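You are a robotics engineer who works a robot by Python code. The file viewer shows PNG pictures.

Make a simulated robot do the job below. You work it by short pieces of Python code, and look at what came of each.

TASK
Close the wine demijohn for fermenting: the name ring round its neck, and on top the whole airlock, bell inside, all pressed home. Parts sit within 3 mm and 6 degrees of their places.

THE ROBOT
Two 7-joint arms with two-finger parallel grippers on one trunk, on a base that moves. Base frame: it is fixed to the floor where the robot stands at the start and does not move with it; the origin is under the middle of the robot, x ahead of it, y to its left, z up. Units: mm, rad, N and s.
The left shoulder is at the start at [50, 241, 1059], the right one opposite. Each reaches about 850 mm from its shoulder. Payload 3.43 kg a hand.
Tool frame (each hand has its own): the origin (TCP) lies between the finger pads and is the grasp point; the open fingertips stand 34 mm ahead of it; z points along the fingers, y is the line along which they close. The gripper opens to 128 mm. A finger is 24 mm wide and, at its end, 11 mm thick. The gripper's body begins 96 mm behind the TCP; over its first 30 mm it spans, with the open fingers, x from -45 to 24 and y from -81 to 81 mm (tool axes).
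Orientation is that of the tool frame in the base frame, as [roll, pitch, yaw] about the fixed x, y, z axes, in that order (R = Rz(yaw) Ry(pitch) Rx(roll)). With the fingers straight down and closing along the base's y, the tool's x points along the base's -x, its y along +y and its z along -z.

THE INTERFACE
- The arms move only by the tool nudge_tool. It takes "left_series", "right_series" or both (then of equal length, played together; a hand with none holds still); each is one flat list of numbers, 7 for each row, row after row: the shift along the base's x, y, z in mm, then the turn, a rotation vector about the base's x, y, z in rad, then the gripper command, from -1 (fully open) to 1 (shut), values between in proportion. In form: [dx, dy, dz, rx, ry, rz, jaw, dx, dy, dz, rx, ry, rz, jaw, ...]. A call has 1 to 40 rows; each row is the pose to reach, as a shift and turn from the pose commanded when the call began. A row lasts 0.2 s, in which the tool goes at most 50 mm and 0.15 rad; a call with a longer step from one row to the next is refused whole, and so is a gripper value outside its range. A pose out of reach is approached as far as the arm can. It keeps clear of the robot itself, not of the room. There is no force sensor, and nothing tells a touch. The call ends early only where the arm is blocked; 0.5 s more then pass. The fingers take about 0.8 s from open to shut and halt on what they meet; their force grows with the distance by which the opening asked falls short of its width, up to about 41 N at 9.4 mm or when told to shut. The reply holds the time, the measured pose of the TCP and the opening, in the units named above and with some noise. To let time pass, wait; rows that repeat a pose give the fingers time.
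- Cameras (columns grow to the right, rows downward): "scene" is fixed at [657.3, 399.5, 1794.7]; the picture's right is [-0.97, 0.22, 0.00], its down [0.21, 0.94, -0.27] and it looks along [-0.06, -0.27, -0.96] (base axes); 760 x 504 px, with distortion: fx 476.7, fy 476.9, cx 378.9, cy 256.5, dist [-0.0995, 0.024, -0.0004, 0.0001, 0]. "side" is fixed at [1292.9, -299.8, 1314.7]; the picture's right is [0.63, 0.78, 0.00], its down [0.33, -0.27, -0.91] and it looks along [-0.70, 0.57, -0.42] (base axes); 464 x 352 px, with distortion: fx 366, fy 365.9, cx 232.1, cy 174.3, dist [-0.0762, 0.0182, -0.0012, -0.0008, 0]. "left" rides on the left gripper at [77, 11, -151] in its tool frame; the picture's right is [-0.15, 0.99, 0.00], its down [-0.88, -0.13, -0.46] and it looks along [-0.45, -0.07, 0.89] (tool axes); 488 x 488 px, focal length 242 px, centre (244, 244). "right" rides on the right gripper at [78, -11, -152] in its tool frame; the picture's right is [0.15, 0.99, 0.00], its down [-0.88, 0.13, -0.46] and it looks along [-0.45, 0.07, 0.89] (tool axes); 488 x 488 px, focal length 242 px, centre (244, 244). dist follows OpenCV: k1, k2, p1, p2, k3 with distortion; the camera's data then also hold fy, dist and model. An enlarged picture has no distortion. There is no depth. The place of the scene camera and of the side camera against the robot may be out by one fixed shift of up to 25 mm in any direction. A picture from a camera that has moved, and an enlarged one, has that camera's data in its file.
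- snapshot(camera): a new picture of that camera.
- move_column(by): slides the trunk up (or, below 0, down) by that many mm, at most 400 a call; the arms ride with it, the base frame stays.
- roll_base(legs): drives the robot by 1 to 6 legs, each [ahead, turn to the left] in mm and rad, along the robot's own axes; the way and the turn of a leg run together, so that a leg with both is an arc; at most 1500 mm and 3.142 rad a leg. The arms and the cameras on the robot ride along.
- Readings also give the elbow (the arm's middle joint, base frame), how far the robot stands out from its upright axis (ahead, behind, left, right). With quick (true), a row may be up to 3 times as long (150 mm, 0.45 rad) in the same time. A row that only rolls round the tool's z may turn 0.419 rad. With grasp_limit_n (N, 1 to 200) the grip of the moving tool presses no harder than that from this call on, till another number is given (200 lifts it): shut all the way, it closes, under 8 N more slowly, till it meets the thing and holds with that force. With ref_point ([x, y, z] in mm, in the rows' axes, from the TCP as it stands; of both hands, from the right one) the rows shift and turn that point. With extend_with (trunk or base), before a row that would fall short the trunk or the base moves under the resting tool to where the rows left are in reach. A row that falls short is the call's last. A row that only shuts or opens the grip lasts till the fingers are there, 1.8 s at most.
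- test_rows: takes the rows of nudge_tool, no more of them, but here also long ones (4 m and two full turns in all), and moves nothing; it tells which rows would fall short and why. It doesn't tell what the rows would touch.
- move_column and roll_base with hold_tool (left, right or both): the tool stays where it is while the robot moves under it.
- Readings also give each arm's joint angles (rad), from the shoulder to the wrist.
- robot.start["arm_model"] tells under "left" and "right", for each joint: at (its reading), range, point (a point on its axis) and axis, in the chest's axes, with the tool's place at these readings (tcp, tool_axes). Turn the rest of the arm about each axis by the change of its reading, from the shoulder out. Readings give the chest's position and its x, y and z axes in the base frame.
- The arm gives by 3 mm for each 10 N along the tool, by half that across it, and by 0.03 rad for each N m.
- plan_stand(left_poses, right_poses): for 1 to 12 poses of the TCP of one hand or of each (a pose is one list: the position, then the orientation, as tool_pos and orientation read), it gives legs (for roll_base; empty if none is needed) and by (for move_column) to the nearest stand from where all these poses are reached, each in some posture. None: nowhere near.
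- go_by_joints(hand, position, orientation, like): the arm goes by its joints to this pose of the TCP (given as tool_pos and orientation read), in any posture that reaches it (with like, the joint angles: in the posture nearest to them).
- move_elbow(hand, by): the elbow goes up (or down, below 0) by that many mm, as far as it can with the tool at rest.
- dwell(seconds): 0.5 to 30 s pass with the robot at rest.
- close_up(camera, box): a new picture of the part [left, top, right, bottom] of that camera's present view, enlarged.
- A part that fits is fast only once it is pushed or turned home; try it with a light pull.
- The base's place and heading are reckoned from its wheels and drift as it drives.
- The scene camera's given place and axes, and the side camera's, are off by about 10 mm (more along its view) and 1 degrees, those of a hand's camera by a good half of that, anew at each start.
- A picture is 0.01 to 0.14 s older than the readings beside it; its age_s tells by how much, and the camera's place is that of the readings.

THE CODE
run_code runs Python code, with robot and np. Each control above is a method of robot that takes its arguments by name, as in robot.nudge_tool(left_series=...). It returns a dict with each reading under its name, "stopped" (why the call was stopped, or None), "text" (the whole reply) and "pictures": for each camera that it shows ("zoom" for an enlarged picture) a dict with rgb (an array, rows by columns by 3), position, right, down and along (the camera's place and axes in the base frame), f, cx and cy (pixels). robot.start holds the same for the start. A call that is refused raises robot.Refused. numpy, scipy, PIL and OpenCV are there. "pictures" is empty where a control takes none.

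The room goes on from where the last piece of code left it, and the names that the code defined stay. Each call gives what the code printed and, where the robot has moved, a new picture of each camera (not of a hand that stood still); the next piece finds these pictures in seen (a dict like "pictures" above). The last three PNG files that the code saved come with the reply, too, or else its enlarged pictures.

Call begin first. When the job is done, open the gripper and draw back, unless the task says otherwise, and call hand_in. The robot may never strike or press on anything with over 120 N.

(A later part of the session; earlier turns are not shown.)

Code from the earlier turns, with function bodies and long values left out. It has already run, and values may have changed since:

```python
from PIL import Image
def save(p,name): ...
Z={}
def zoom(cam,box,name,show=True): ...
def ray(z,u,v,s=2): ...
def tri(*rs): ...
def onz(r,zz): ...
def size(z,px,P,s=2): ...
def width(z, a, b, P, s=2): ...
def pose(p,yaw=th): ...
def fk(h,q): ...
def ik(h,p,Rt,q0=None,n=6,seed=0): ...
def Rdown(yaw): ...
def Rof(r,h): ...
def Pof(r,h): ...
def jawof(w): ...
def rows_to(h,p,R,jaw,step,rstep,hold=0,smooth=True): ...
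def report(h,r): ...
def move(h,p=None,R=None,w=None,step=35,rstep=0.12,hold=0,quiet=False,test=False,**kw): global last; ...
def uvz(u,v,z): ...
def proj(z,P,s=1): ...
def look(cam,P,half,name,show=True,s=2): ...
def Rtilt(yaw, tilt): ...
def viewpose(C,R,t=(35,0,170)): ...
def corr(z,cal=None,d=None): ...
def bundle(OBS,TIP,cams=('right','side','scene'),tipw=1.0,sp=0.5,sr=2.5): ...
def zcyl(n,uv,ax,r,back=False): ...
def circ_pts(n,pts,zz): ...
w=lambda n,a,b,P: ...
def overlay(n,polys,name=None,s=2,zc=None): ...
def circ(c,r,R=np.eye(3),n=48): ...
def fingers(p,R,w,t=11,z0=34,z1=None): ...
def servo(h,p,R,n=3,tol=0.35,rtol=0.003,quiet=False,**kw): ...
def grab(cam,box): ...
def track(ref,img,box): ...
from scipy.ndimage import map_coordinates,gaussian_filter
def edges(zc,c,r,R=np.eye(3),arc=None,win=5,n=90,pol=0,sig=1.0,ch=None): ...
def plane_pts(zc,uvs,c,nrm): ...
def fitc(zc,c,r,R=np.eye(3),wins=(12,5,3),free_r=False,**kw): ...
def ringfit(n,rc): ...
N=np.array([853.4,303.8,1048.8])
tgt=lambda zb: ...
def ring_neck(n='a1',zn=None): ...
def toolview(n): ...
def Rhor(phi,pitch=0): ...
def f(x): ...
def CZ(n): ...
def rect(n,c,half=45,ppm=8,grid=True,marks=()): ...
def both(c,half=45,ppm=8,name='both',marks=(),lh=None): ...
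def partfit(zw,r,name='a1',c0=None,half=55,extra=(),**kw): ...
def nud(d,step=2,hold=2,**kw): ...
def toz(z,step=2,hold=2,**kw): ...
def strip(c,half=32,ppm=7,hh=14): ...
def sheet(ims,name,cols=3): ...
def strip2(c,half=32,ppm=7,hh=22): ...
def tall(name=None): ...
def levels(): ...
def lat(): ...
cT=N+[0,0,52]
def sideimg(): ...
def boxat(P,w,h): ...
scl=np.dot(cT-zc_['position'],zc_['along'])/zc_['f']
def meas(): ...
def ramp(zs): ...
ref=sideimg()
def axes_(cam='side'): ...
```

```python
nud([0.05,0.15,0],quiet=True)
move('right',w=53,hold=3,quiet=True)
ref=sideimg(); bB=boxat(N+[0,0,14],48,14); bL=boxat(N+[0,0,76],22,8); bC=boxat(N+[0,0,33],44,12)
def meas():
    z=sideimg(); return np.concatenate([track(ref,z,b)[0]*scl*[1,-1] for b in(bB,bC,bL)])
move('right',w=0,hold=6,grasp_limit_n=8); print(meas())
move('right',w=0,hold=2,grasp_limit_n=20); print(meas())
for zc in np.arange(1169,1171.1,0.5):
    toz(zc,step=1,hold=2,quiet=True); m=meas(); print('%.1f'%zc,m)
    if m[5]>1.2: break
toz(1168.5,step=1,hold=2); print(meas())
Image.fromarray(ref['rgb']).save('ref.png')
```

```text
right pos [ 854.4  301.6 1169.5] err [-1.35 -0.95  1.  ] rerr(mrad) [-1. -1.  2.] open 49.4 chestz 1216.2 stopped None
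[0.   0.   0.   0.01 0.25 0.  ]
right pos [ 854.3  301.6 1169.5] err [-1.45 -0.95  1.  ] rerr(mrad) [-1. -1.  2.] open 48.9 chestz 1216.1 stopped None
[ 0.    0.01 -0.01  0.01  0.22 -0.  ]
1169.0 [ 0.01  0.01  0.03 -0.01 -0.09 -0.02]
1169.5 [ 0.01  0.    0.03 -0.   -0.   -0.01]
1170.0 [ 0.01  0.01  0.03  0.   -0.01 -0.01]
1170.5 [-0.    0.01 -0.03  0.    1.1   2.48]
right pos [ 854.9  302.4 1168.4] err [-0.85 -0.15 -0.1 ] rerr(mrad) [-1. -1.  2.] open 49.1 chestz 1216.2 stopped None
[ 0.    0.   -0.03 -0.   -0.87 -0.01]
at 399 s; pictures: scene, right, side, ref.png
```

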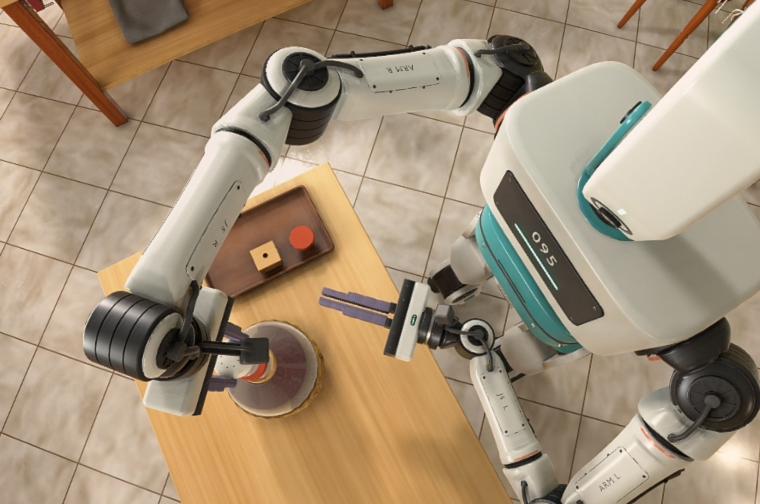

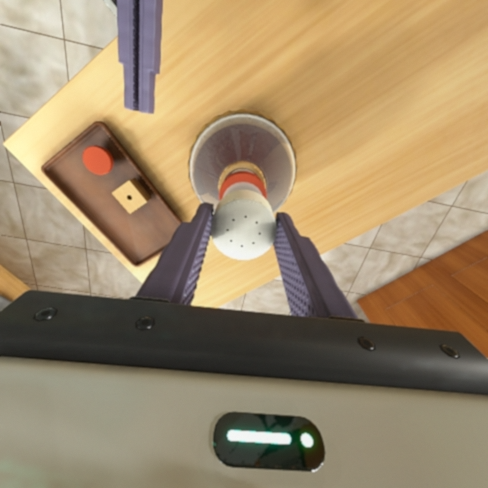

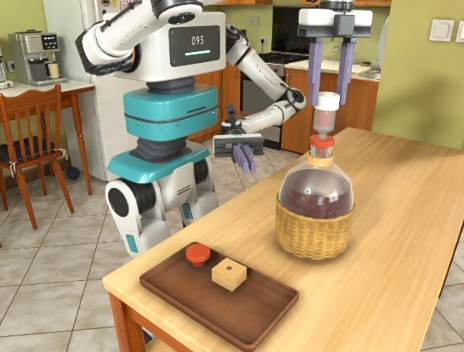

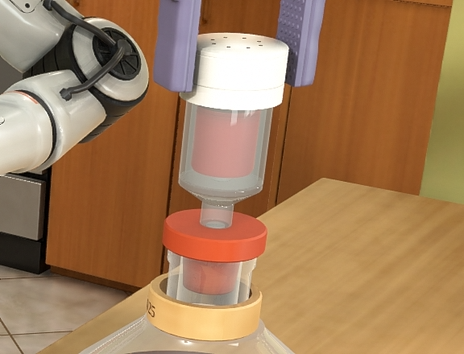

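```python
move('right',w=0,hold=2,grasp_limit_n=30,quiet=True)
for zc in (1166,1163):
    toz(zc,step=1,hold=4); print(meas())
toz(1168,step=1,hold=3); print(meas())
for zc in (1168.6,1169.0,1169.3):
    toz(zc,step=1,hold=2,quiet=True); m=meas(); print('%.1f'%zc,m)
    if m[5]>0.6: break
toz(1168,step=1,hold=2); print(meas())
```

```text
right pos [ 854.3  302.6 1169.3] err [-1.45  0.05  3.3 ] rerr(mrad) [-0. -2.  2.] open 49.0 chestz 1214.9 stopped None
[-0.    0.   -0.07  0.01  0.74 -0.44]
right pos [ 854.2  302.6 1169.3] err [-1.55  0.05  6.3 ] rerr(mrad) [ 1. -4.  1.] open 49.0 chestz 1214.9 stopped None
[-0.    0.   -0.1   0.02  0.7  -0.45]
right pos [ 854.3  302.7 1169.3] err [-1.45  0.15  1.3 ] rerr(mrad) [ 0. -1.  1.] open 49.0 chestz 1214.9 stopped None
[-0.    0.   -0.04  0.    1.   -0.47]
1168.6 [ 0.    0.01 -0.03  0.    1.15 -0.45]
1169.0 [-0.    0.01 -0.02  0.    1.25 -0.44]
1169.3 [ 0.    0.01 -0.02  0.   -1.85  0.96]
right pos [ 853.5  303.6 1168.7] err [-2.25  1.05  0.7 ] rerr(mrad) [-2.  1.  1.] open 49.0 chestz 1214.9 stopped None
[ 0.    0.01 -0.02  0.    1.47 -0.47]
at 409 s; pictures: scene, side, 763_zoom.png, 765_zoom.png, 767_zoom.png
```

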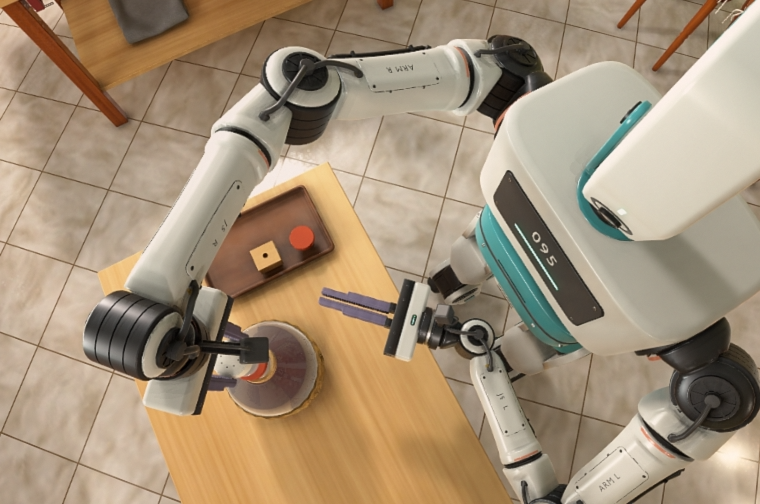

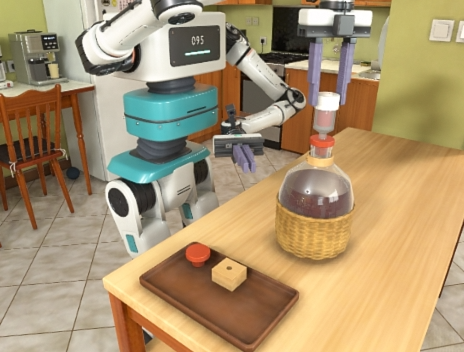

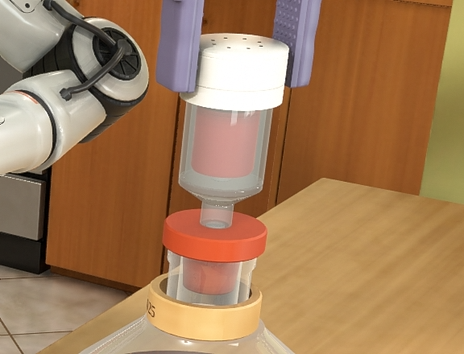

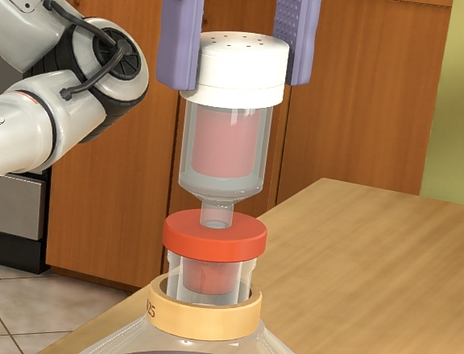

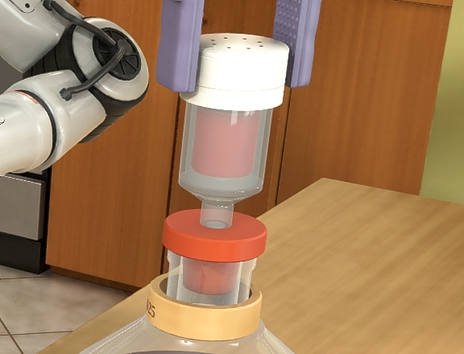

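```python
def sideimg():
    z=grab('side',[298,84,356,144]); Z['S']=z; return z
toz(1162.5,step=1,hold=5)
toz(1167.5,step=1,hold=3)
ref=sideimg(); zc_=corr(ref); scl=np.dot(cT-zc_['position'],zc_['along'])/zc_['f']
bL=boxat(N+[0,0,105],42,12); bC=boxat(N+[0,0,31],62,16); bB=boxat(N+[0,0,13],40,12)
print(scl,bL,bC,bB,levels())
for zc in (1168.0,1168.4,1168.7,1168.8):
    toz(zc,step=1,hold=2,quiet=True); m=meas(); print('%.1f'%zc,m)
    if m[5]>0.4: break
toz(1167.5,step=1,hold=2); print(meas())
print(axes_('side'))
Image.fromarray(ref['rgb']).save('ref.png')
```

```text
right pos [ 853.2  303.4 1168.6] err [-2.55  0.85  6.1 ] rerr(mrad) [ 2. -1. -1.] open 49.0 chestz 1214.9 stopped None
right pos [ 853.4  303.6 1168.6] err [-2.35  1.05  1.1 ] rerr(mrad) [ 1. -0.  1.] open 49.0 chestz 1214.9 stopped None
0.35306693434191067 [np.int64(190), np.int64(51), np.int64(274), np.int64(75)] [np.int64(146), np.int64(254), np.int64(270), np.int64(286)] [np.int64(163), np.int64(306), np.int64(243), np.int64(330)] [np.float64(1121.4), np.float64(1086.4), np.float64(1041.4)]
1168.0 [ 0.02 -0.01  0.05 -0.01  0.32 -0.05]
1168.4 [ 0.01 -0.    0.02 -0.01  0.28 -0.04]
1168.7 [ 0.01 -0.    0.02 -0.01  0.29 -0.04]
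1168.8 [ 0.01 -0.    0.02 -0.01  0.29 -0.04]
right pos [ 853.7  303.5 1168.6] err [-2.05  0.95  1.1 ] rerr(mrad) [1. 1. 1.] open 49.0 chestz 1214.9 stopped None
[ 0.01 -0.    0.   -0.    0.2  -0.05]
{'neck': (-0.47, 42.1), 'bung': (-0.4, 52.0), 'collar': (-0.35, 16.2), 'cup': (-0.28, 42.1), 'lid': (-0.9, 51.8)}
at 418 s; pictures: scene, side, ref.png
```

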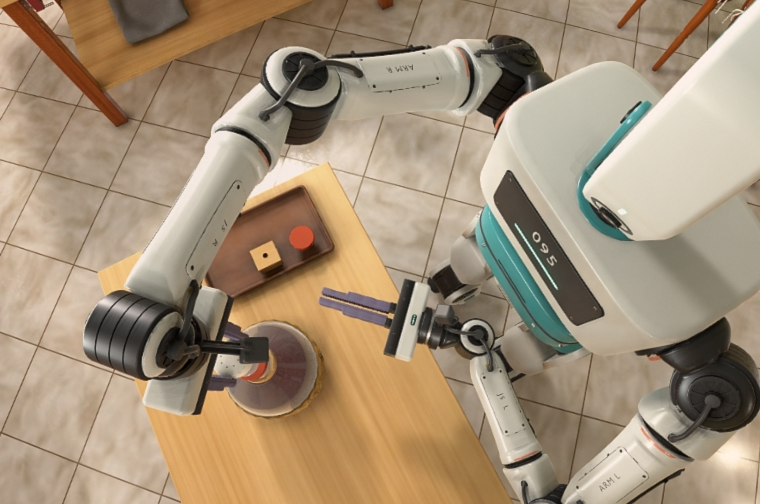

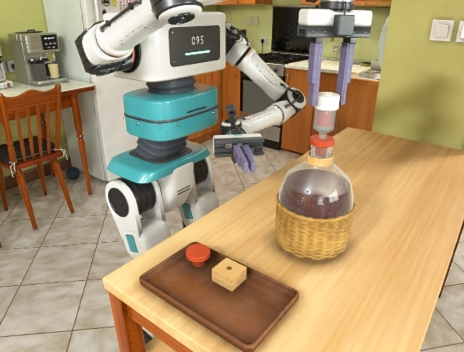

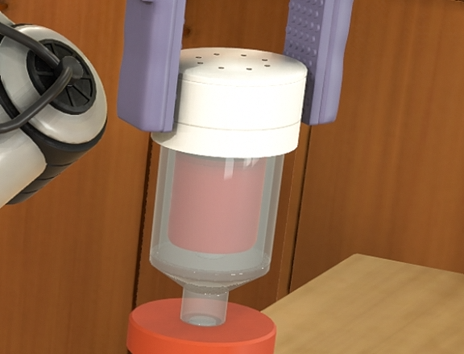

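```python
popped=False
for zc in np.arange(1168.8,1171.7,0.35):
    toz(zc,step=1,hold=2,quiet=True); m=meas(); print('%.2f'%zc,m)
    if m[5]>0.5: popped=True; break
print('free line')
for zc in (1171,1170,1170.6,1169.5,1170,1169,1168.6,1169.2):
    toz(zc,step=1,hold=2,quiet=True); m=meas(); print('%.2f'%zc,m,'neutral %.2f'%(zc-m[5]-0.04))
```

```text
1168.80 [ 0.01  0.    0.   -0.01  0.21 -0.03]
1169.15 [ 0.01 -0.    0.   -0.    0.22 -0.03]
1169.50 [ 0.01  0.    0.   -0.    0.28  0.98]
free line
1171.00 [ 0.01 -0.    0.   -0.    0.48  2.08] neutral 1168.88
1170.00 [ 0.01 -0.    0.   -0.    0.35  0.95] neutral 1169.01
1170.60 [ 0.01  0.    0.01 -0.    0.51  1.82] neutral 1168.74
1169.50 [ 0.01  0.    0.   -0.    0.44  0.78] neutral 1168.68
1170.00 [ 0.01 -0.    0.01 -0.    0.41  0.75] neutral 1169.21
1169.00 [ 0.01 -0.    0.01 -0.    0.43  0.78] neutral 1168.18
1168.60 [ 0.01 -0.    0.01 -0.01  0.32 -0.  ] neutral 1168.56
1169.20 [ 0.01 -0.    0.01 -0.01  0.3  -0.02] neutral 1169.18
at 426 s; pictures: scene, side, 812_zoom.png, 814_zoom.png, 816_zoom.png
```

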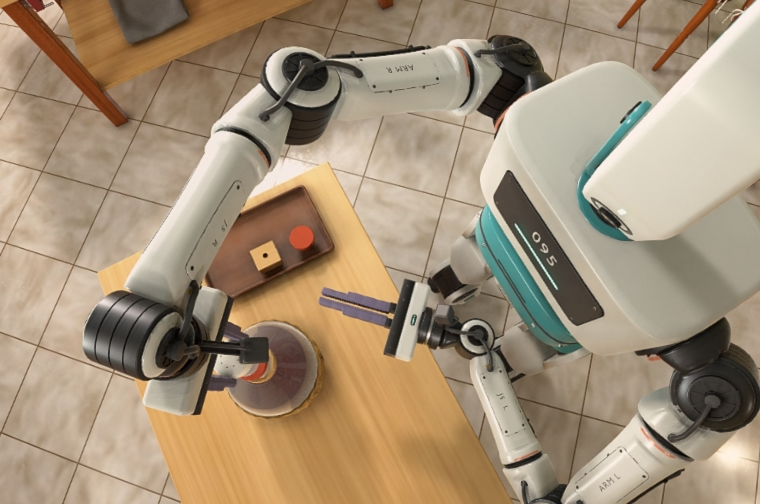

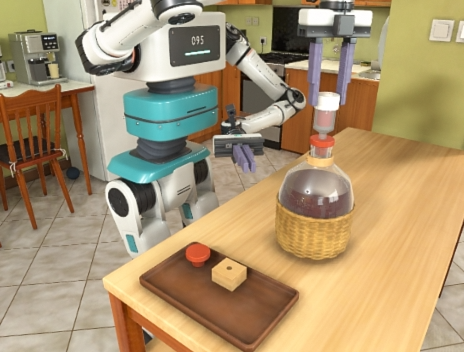

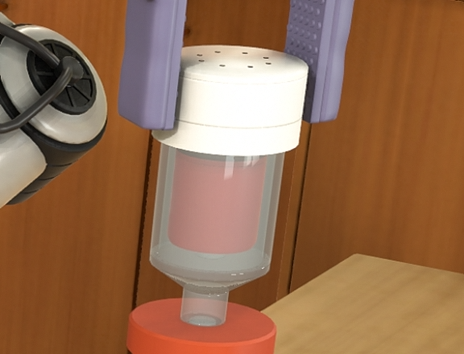

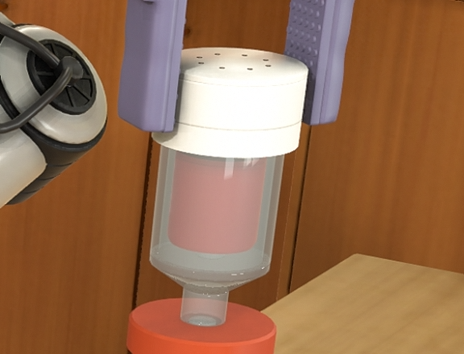

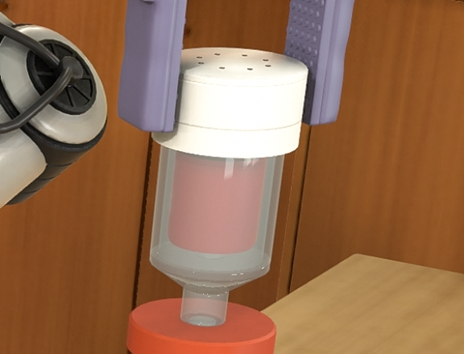

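```python
toz(1168.3,step=1,hold=2)
_=both(N+[0,0,78],half=30,ppm=12,name='b1',lh=55)
```

```text
right pos [ 855.4  302.8 1168.4] err [-0.35  0.25  0.1 ] rerr(mrad) [-1.  2.  1.] open 49.0 chestz 1214.9 stopped None
at 427 s; pictures: scene, side, b1.png
```

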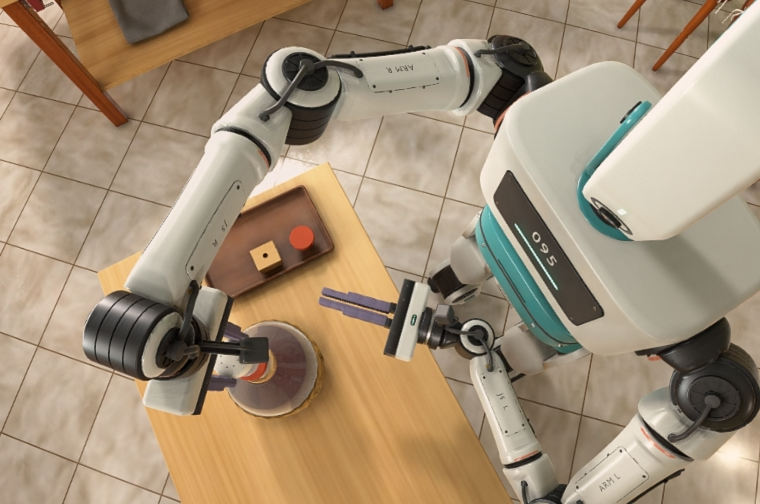

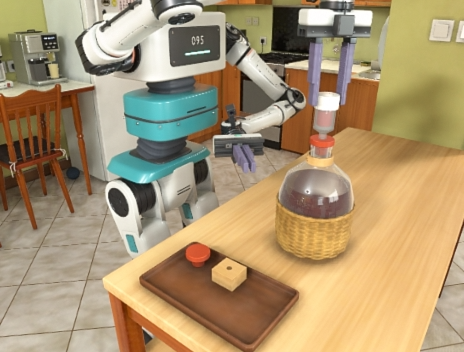

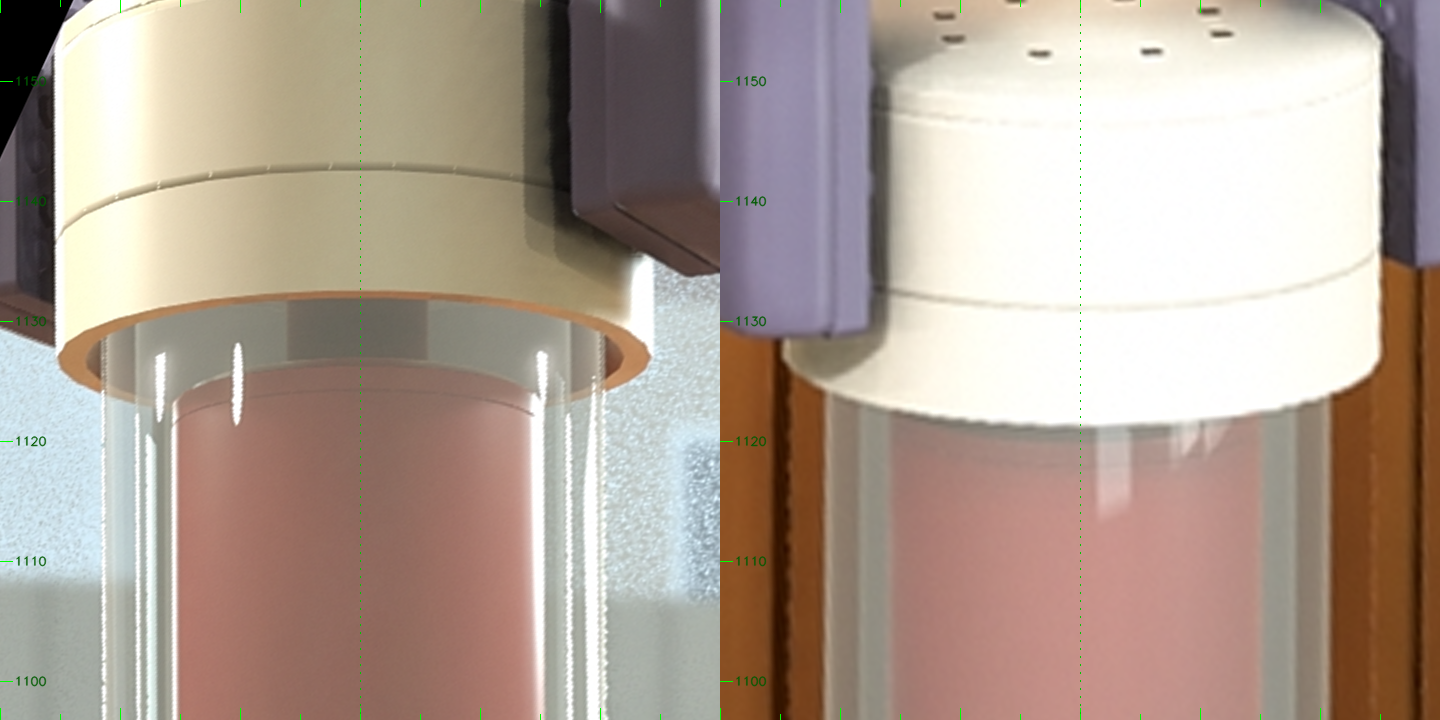

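```python
def test(zs,lim=0.35):
    for zc in zs:
        toz(zc,step=1,hold=2,quiet=True); m=meas(); print('  %.2f'%zc,m)
        if m[5]>lim: return False
    return True
nud([-0.25,0,0],quiet=True)
toz(1159.5,step=1.2,hold=6); print(meas())
toz(1168.3,step=1.2,hold=3); print(meas())
print('held',test((1169,1169.4,1169.7,1170)))
toz(1168.5,step=1,hold=2); print(meas())
```

```text
right pos [ 854.8  302.6 1168.1] err [-0.7   0.05  8.6 ] rerr(mrad) [ 1. -7. -1.] open 49.0 chestz 1215.0 stopped None
[-0.04 -0.08 -0.1  -0.07 -0.22 -0.07]
right pos [ 855.2  302.8 1168.3] err [-0.3   0.25  0.  ] rerr(mrad) [-2. -0.  1.] open 49.0 chestz 1216.2 stopped None
[-0.03 -0.09 -0.04 -0.08  0.16 -0.  ]
  1169.00 [-0.03 -0.08 -0.05 -0.08  0.25  1.  ]
held False
right pos [ 854.3  303.5 1168.8] err [-1.2   0.95  0.3 ] rerr(mrad) [-2. -0.  1.] open 49.0 chestz 1216.2 stopped None
[-0.03 -0.08 -0.05 -0.08  0.23  0.35]
at 436 s; pictures: scene, side, 828_zoom.png, 830_zoom.png, 832_zoom.png
```

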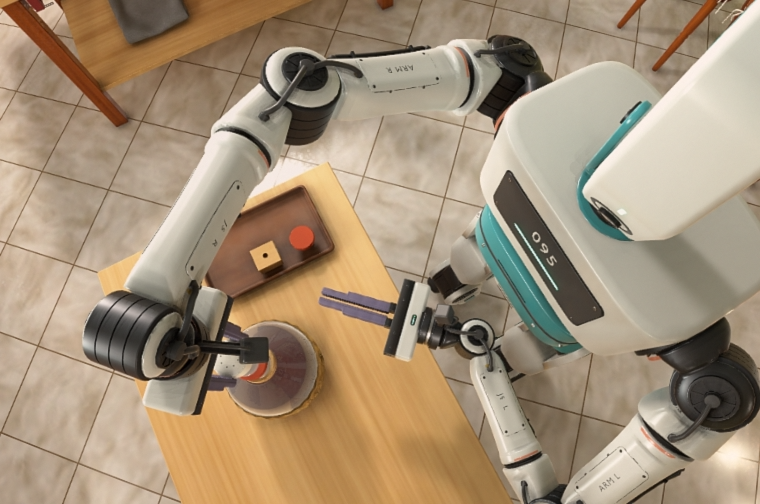

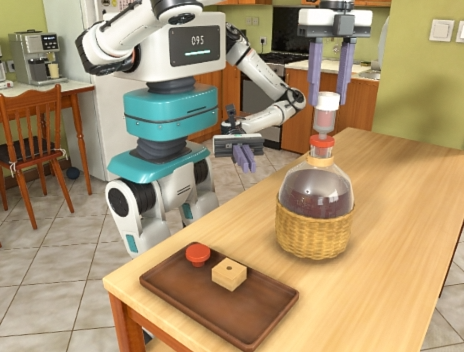

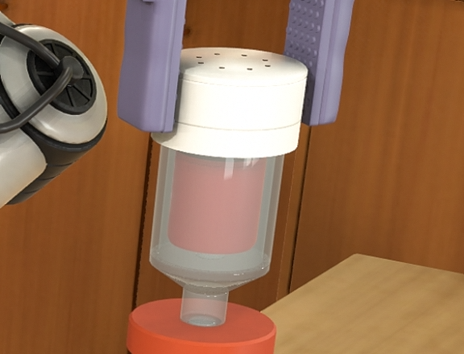

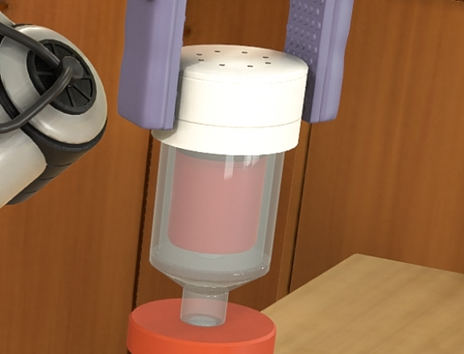

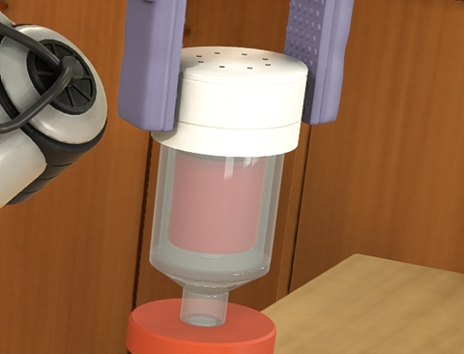

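```python
toz(1184,step=2,hold=3)
toz(1172,step=2,hold=1)
toz(1168.3,step=1,hold=3); print(meas())
toz(1162,step=1.2,hold=5); print(meas())
toz(1168.0,step=1.2,hold=3); print(meas())
print('held',test((1168.7,1169.1,1169.4,1169.7)))
toz(1168.2,step=1,hold=2); print(meas())
```

```text
right pos [ 854.2  301.6 1184.6] err [-1.3  -0.95  0.6 ] rerr(mrad) [-2. -0.  1.] open 49.0 chestz 1216.2 stopped None
right pos [ 854.5  302.5 1171.6] err [-1.   -0.05 -0.4 ] rerr(mrad) [-2. -0.  1.] open 49.0 chestz 1216.3 stopped None
right pos [ 854.8  303.3 1169.1] err [-0.7   0.75  0.8 ] rerr(mrad) [-2. -0.  1.] open 49.0 chestz 1216.0 stopped None
[-0.02 -0.08 -0.03 -0.09  0.39  0.06]
right pos [ 854.4  303.3 1168.8] err [-1.1   0.75  6.8 ] rerr(mrad) [ 2. -6.  0.] open 49.0 chestz 1217.2 stopped None
[-0.04 -0.09 -0.07 -0.09 -0.02 -0.09]
right pos [ 854.3  303.6 1169.1] err [-1.2   1.05  1.1 ] rerr(mrad) [ 1. -3.  2.] open 49.0 chestz 1217.1 stopped None
[-0.02 -0.07  0.   -0.08 -0.    0.18]
  1168.70 [ 0.   -0.04  0.1  -0.04  0.24  0.22]
  1169.10 [-0.01 -0.03  0.08 -0.04  0.23  0.23]
  1169.40 [-0.7   0.44 -0.57  0.43 -0.26  0.78]
held False
right pos [ 855.1  302.8 1167.6] err [-0.4   0.25 -0.6 ] rerr(mrad) [-2. -1.  1.] open 49.0 chestz 1217.1 stopped None
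[-0.74 -0.13 -0.64 -0.15 -0.32  0.12]
at 451 s; pictures: scene, side, 845_zoom.png, 847_zoom.png, 849_zoom.png
```

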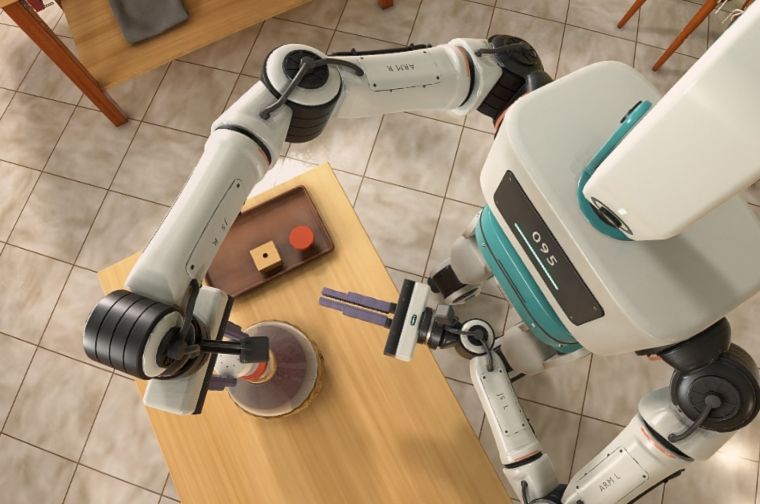

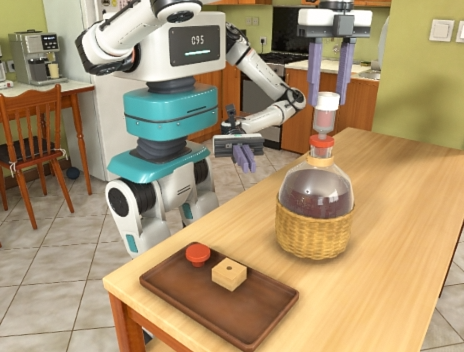

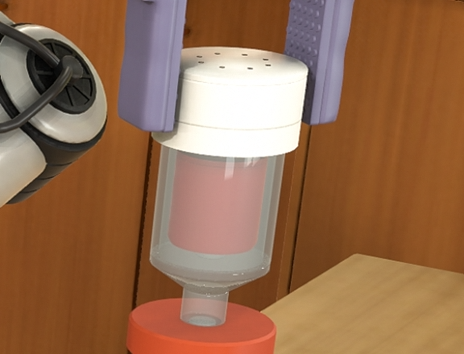

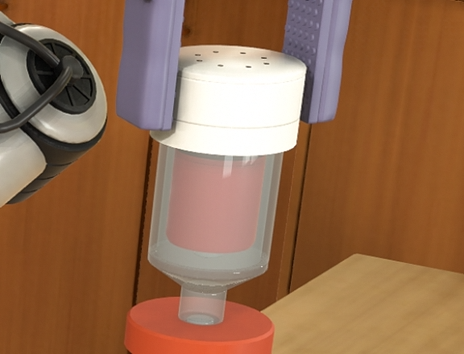

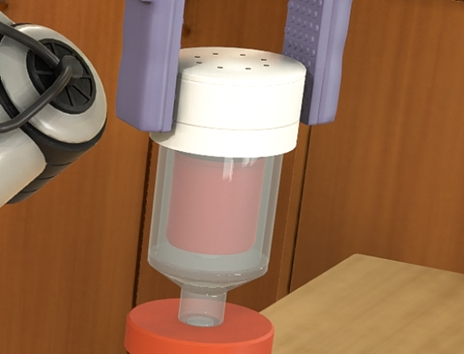

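```python
nud([0.3,0.2,0],hold=2)
move('right',w=76,hold=5); print(meas())
move('right',np.array([855.7,302.4,1120]),step=8,hold=0,quiet=True)
toz(1080.5,step=6,hold=2); print(meas())
move('right',w=56,hold=3,quiet=True); print(meas())
move('right',w=0,hold=5,grasp_limit_n=10); print(meas())
move('right',w=0,hold=3,grasp_limit_n=25); print(meas())
toz(1079.5,step=1,hold=3); print(meas())
toz(1076,step=1,hold=4); print(meas())
toz(1080.3,step=1,hold=3); print(meas())
_=both(N+[0,0,10],half=45,ppm=8,name='b2')
```

```text
right pos [ 855.1  302.7 1167.6] err [-0.7  -0.05 -0.6 ] rerr(mrad) [-0. -2.  1.] open 49.0 chestz 1217.0 stopped None
right pos [ 855.7  303.1 1166.8] err [-0.1   0.35 -1.4 ] rerr(mrad) [-0. -2.  1.] open 75.8 chestz 1217.0 stopped None
[-0.77 -0.19 -0.79 -0.21 -0.77  0.1 ]
right pos [ 854.   302.1 1079.8] err [-1.7 -0.3 -0.7] rerr(mrad) [-2. -1.  1.] open 75.8 chestz 1217.0 stopped None
[-0.77 -0.24 -0.8  -0.21 -0.77  0.07]
[-0.77 -0.26 -0.32 -0.23 -0.81  0.07]
right pos [ 854.   302.  1079.7] err [-1.7 -0.4 -0.8] rerr(mrad) [-2. -1.  1.] open 50.2 chestz 1217.0 stopped None
[-0.6  -0.28  8.4  43.02 -0.6   0.07]
right pos [ 854.   302.  1079.7] err [-1.7 -0.4 -0.8] rerr(mrad) [-2. -1.  1.] open 49.9 chestz 1217.0 stopped None
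[-0.59 -0.27  8.53 43.01 -0.52  0.05]
right pos [ 854.   302.  1079.7] err [-1.7 -0.4  0.2] rerr(mrad) [-2. -1.  1.] open 49.9 chestz 1217.0 stopped None
[-0.6  -0.27  8.53 43.01 -0.52  0.05]
right pos [ 854.8  302.5 1080.2] err [-0.9  0.1  4.2] rerr(mrad) [-2. -1.  1.] open 49.9 chestz 1217.1 stopped None
[-0.   -0.06  9.16 43.28 -0.06  0.27]
right pos [ 854.8  302.5 1080.2] err [-0.9  0.1 -0.1] rerr(mrad) [-2. -1.  1.] open 49.9 chestz 1217.0 stopped None
[ 0.   -0.06  9.23 43.27  0.01  0.27]
at 469 s; pictures: scene, right, side, b2.png
```

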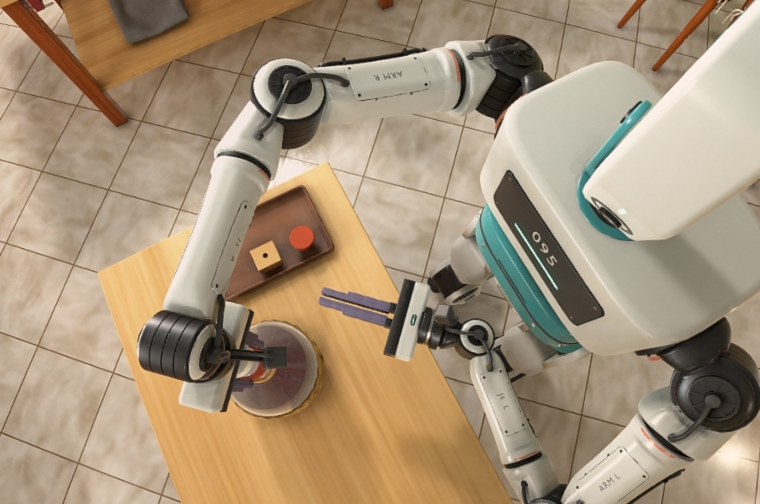

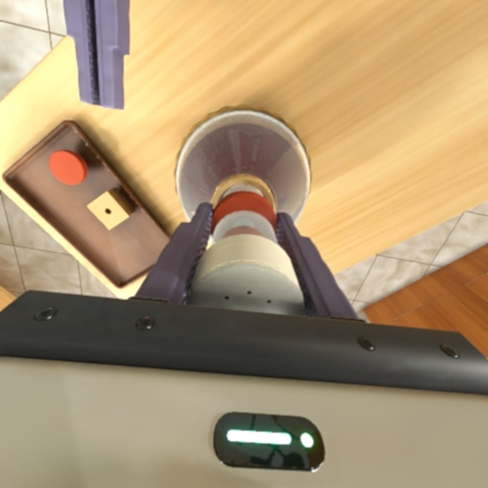

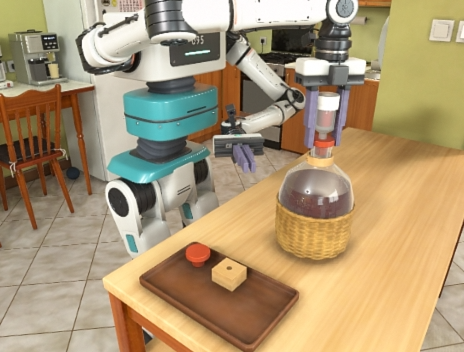

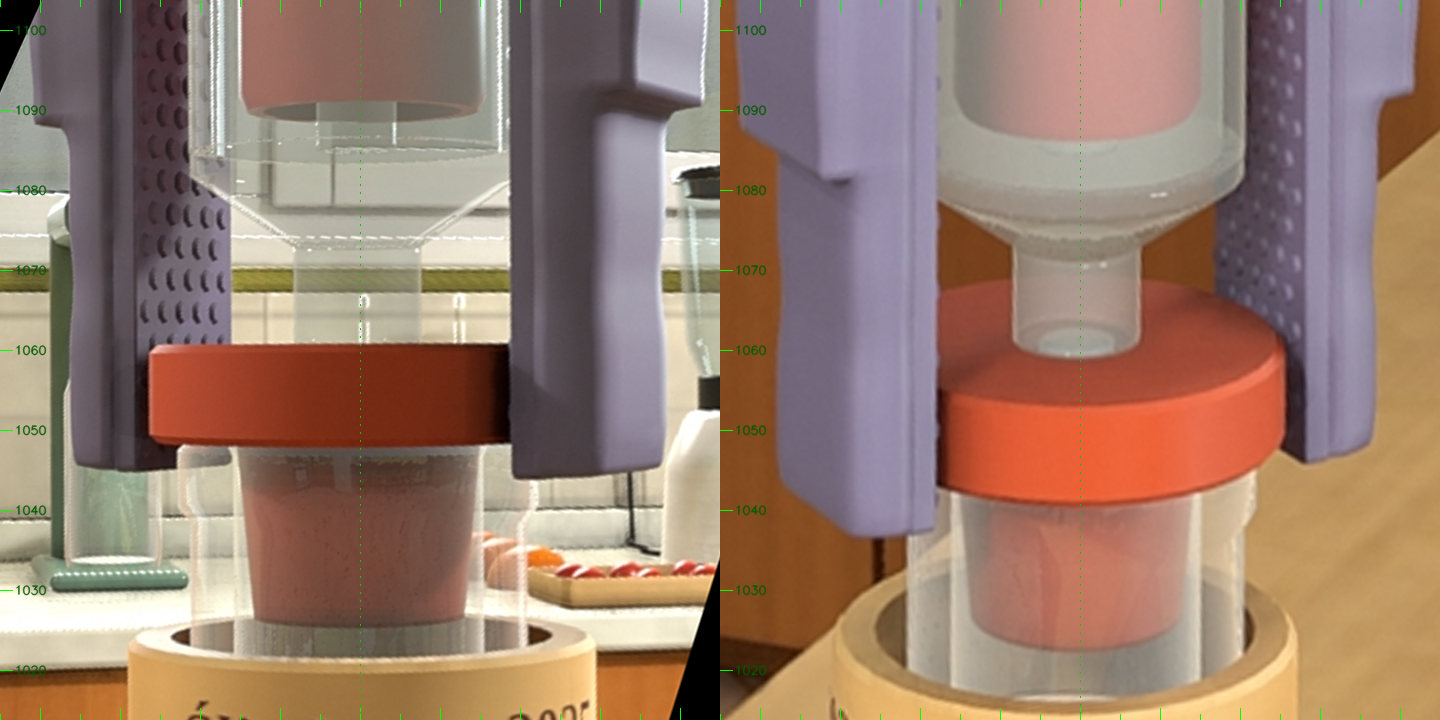

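```python
ok=True
for zc in (1081.2,1081.8,1082.3):
    toz(zc,step=1,hold=2,quiet=True); m=meas(); print(zc,m[[0,1,4,5]])
    if m[1]>0.25: ok=False; break
toz(1080.6,step=1,hold=3); print(ok,meas())
if ok:
    move('right',w=78,hold=5); print(meas())
    toz(1215,step=10,hold=2); print(meas())
    print(axes_('side')); print(axes_('left')); print(levels())
    _=both(N+[0,0,30],half=82,ppm=4.5,name='b2',lh=115)
```

```text
1081.2 [ 0.   -0.06 -0.02  0.28]
1081.8 [-0.   -0.06 -0.02  0.28]
1082.3 [-0.   -0.06 -0.02  0.28]
right pos [ 854.8  302.5 1080.2] err [-0.9  0.1 -0.4] rerr(mrad) [-2. -1.  1.] open 49.9 chestz 1216.4 stopped None
True [-0.01 -0.06  9.19 43.28 -0.04  0.28]
right pos [ 855.1  304.2 1080.1] err [-0.6  1.8 -0.5] rerr(mrad) [-2. -1.  1.] open 77.5 chestz 1216.4 stopped None
[-0.01 -0.03 -0.02 -0.01 -0.06  0.29]
right pos [ 853.9  303.6 1214.4] err [-1.8  1.2 -0.6] rerr(mrad) [-2.  1.  3.] open 77.5 chestz 1216.4 stopped None
[-0.01  0.   -0.01 -0.01 -0.04  0.32]
{'neck': (-0.47, 42.1), 'bung': (-0.4, 52.0), 'collar': (-0.38, 16.2), 'cup': (-0.28, 42.1), 'lid': (-0.18, 49.7)}
{'neck': (-0.28, 42.4), 'bung': (-0.27, 52.0), 'collar': (-0.53, 15.6), 'cup': (-0.55, 42.0), 'lid': (-0.65, 50.0)}
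[np.float64(1121.6), np.float64(1086.2), np.float64(1041.4)]
at 478 s; pictures: scene, right, side, b2.png
```

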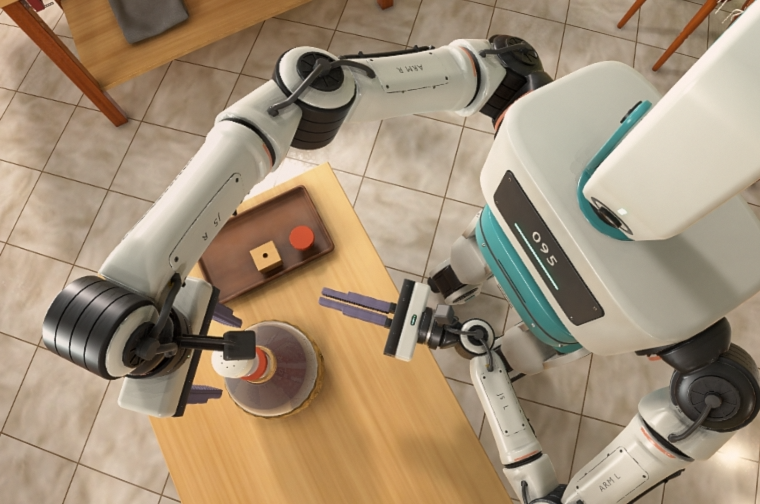

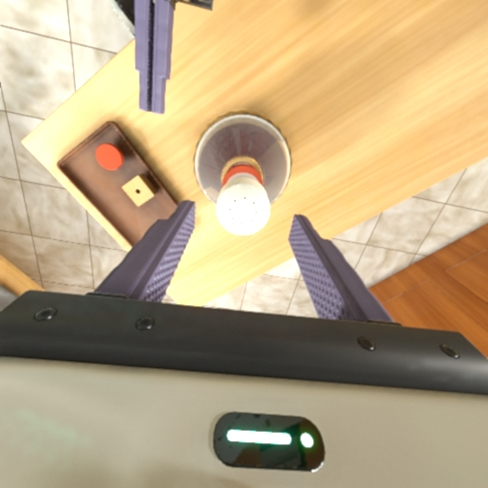

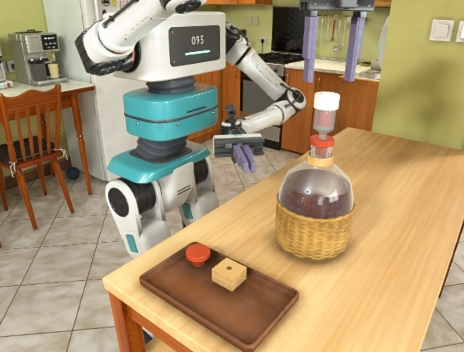

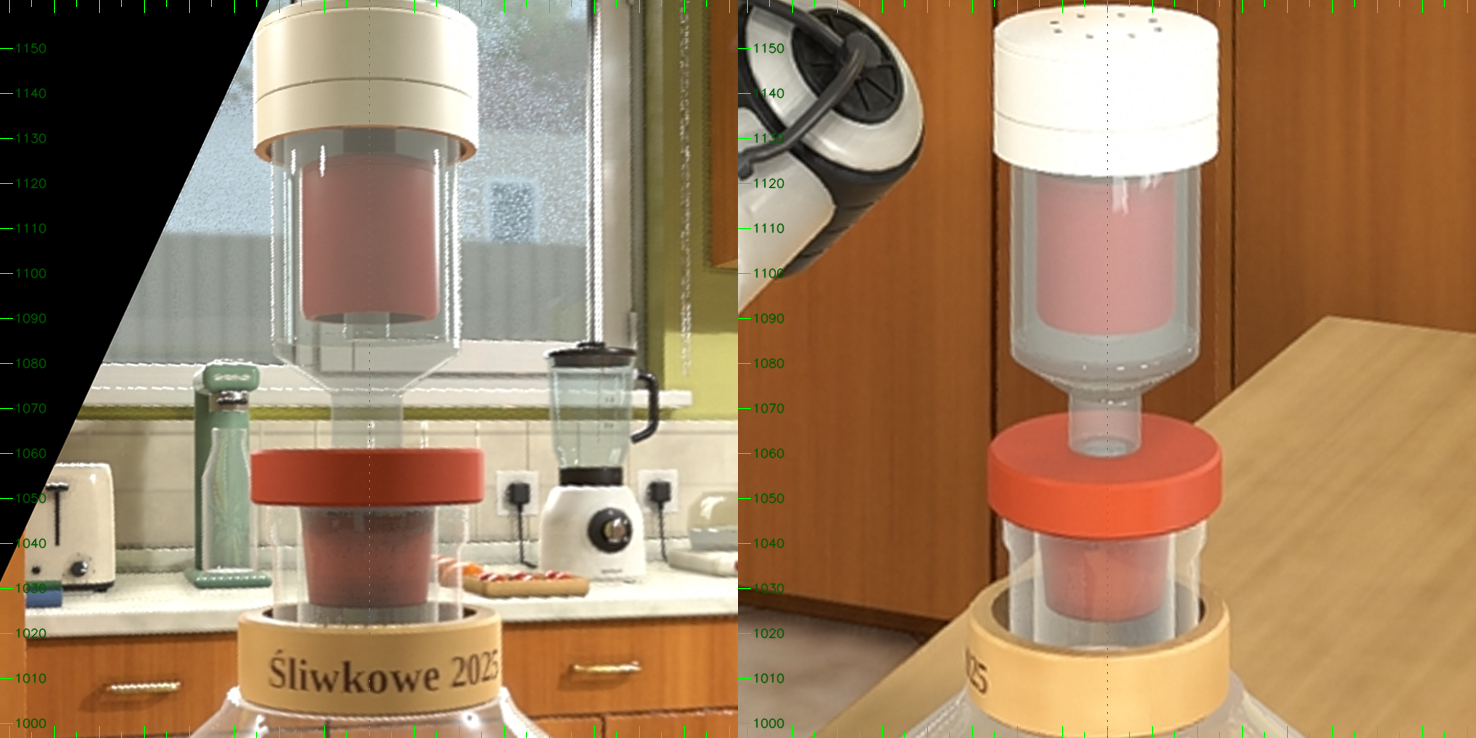

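```python
move('right',uvz(740,-170,1215),step=25,w=128)
pl2=uvz(730,150,1060)
move('left',pl2,test=True)
move('left',pl2,step=15)
move('left',w=128,hold=4)
last=robot.dwell(seconds=4)
print(meas(),axes_('side'),levels())
look('side',N+[0,0,20],48,'e1')
look('scene',uvz(840,-60,850),95,'e2',s=1)
```

```text
right pos [ 758.6   13.8 1213.4] err [-0.54 -0.77 -1.6 ] rerr(mrad) [-2. -2.  3.] open 127.8 chestz 1216.1 stopped None
every row is in reach
left pos [ 672.2  322.9 1059.4] err [ 0.38  0.31 -0.6 ] rerr(mrad) [-1. -4. -3.] open 5.7 chestz 1215.0 stopped None
left pos [ 672.4  322.9 1059.3] err [ 0.58  0.31 -0.7 ] rerr(mrad) [-0. -1.  0.] open 127.8 chestz 1215.0 stopped None
[-0.    0.   -0.01 -0.01 -0.04  0.32] {'neck': (-0.47, 42.1), 'bung': (-0.43, 52.1), 'collar': (-0.33, 16.2), 'cup': (-0.28, 42.1), 'lid': (-0.18, 49.7)} [np.float64(1121.6), np.float64(1086.2), np.float64(1041.4)]
at 491 s; pictures: scene, right, left, side, e1.png, e2.png
```

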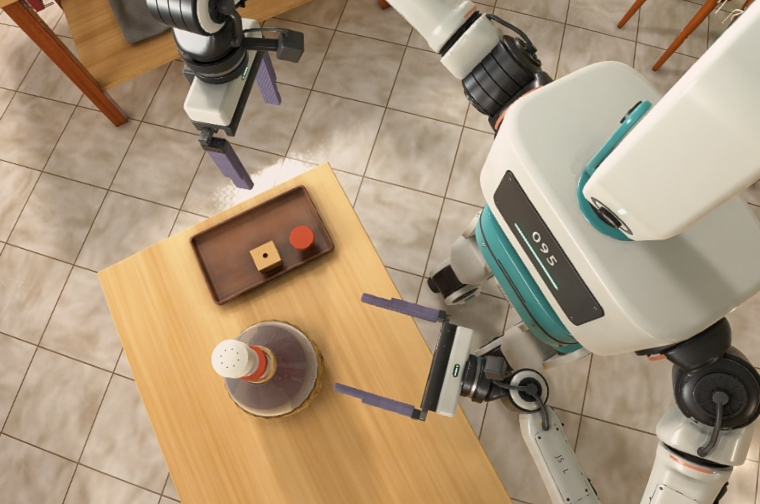

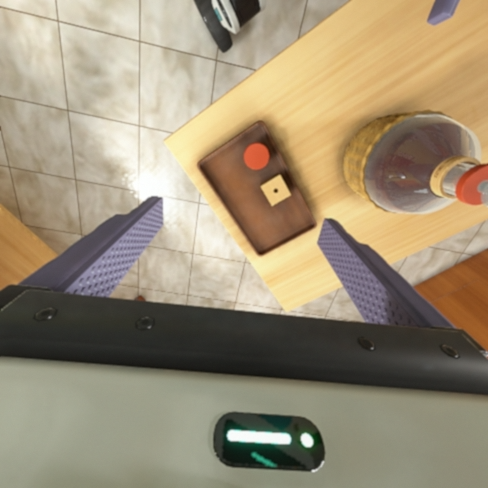

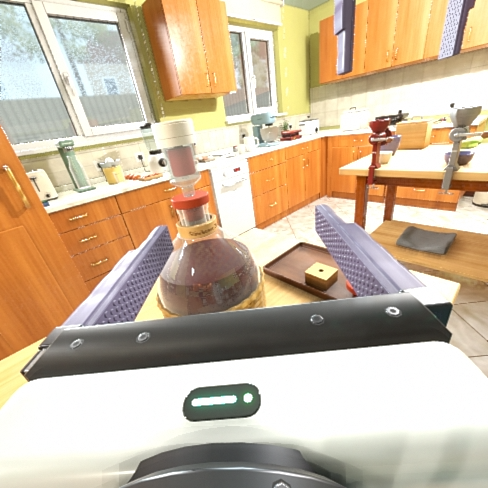

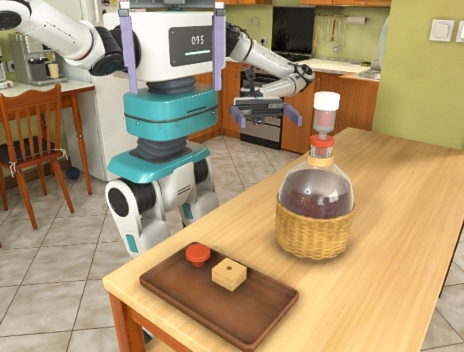

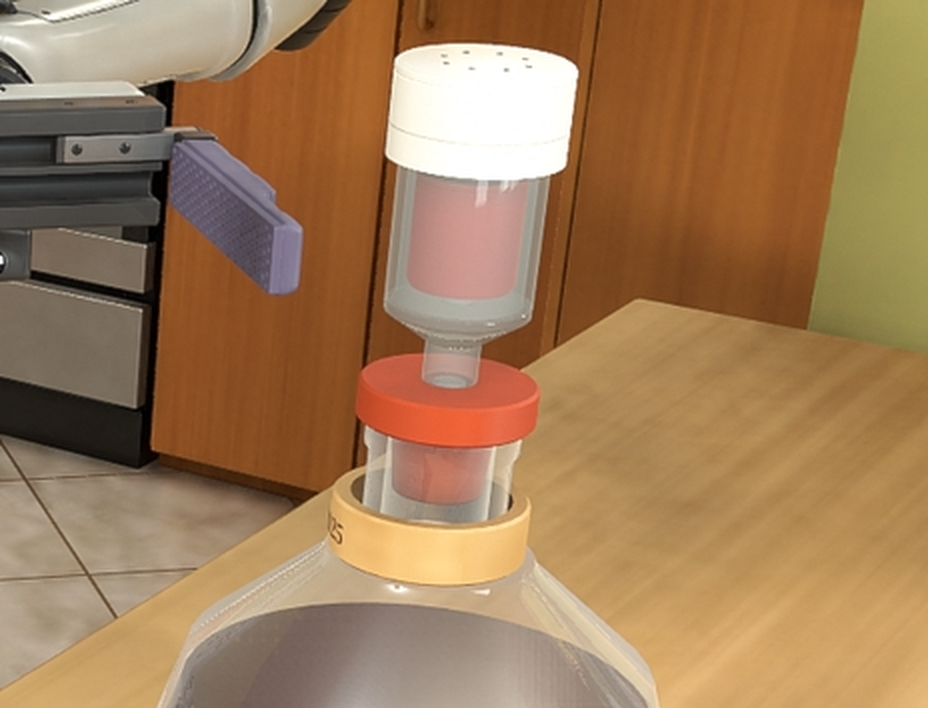

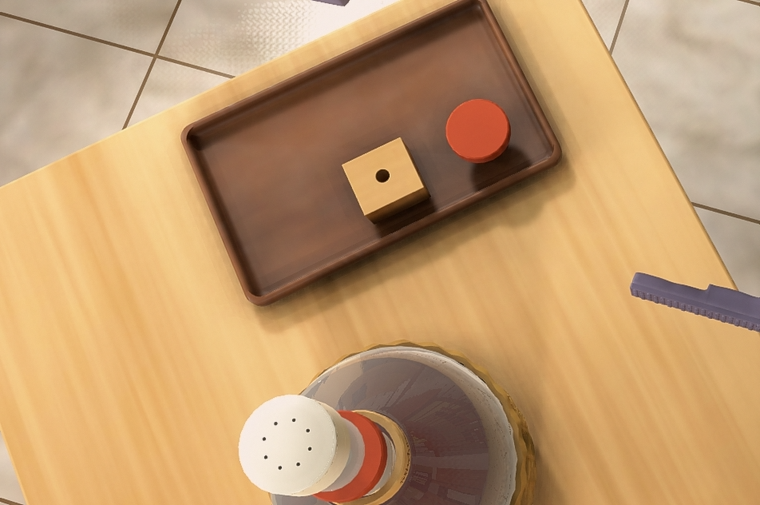

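Request:
hand_in()

```text
Handed in.
```

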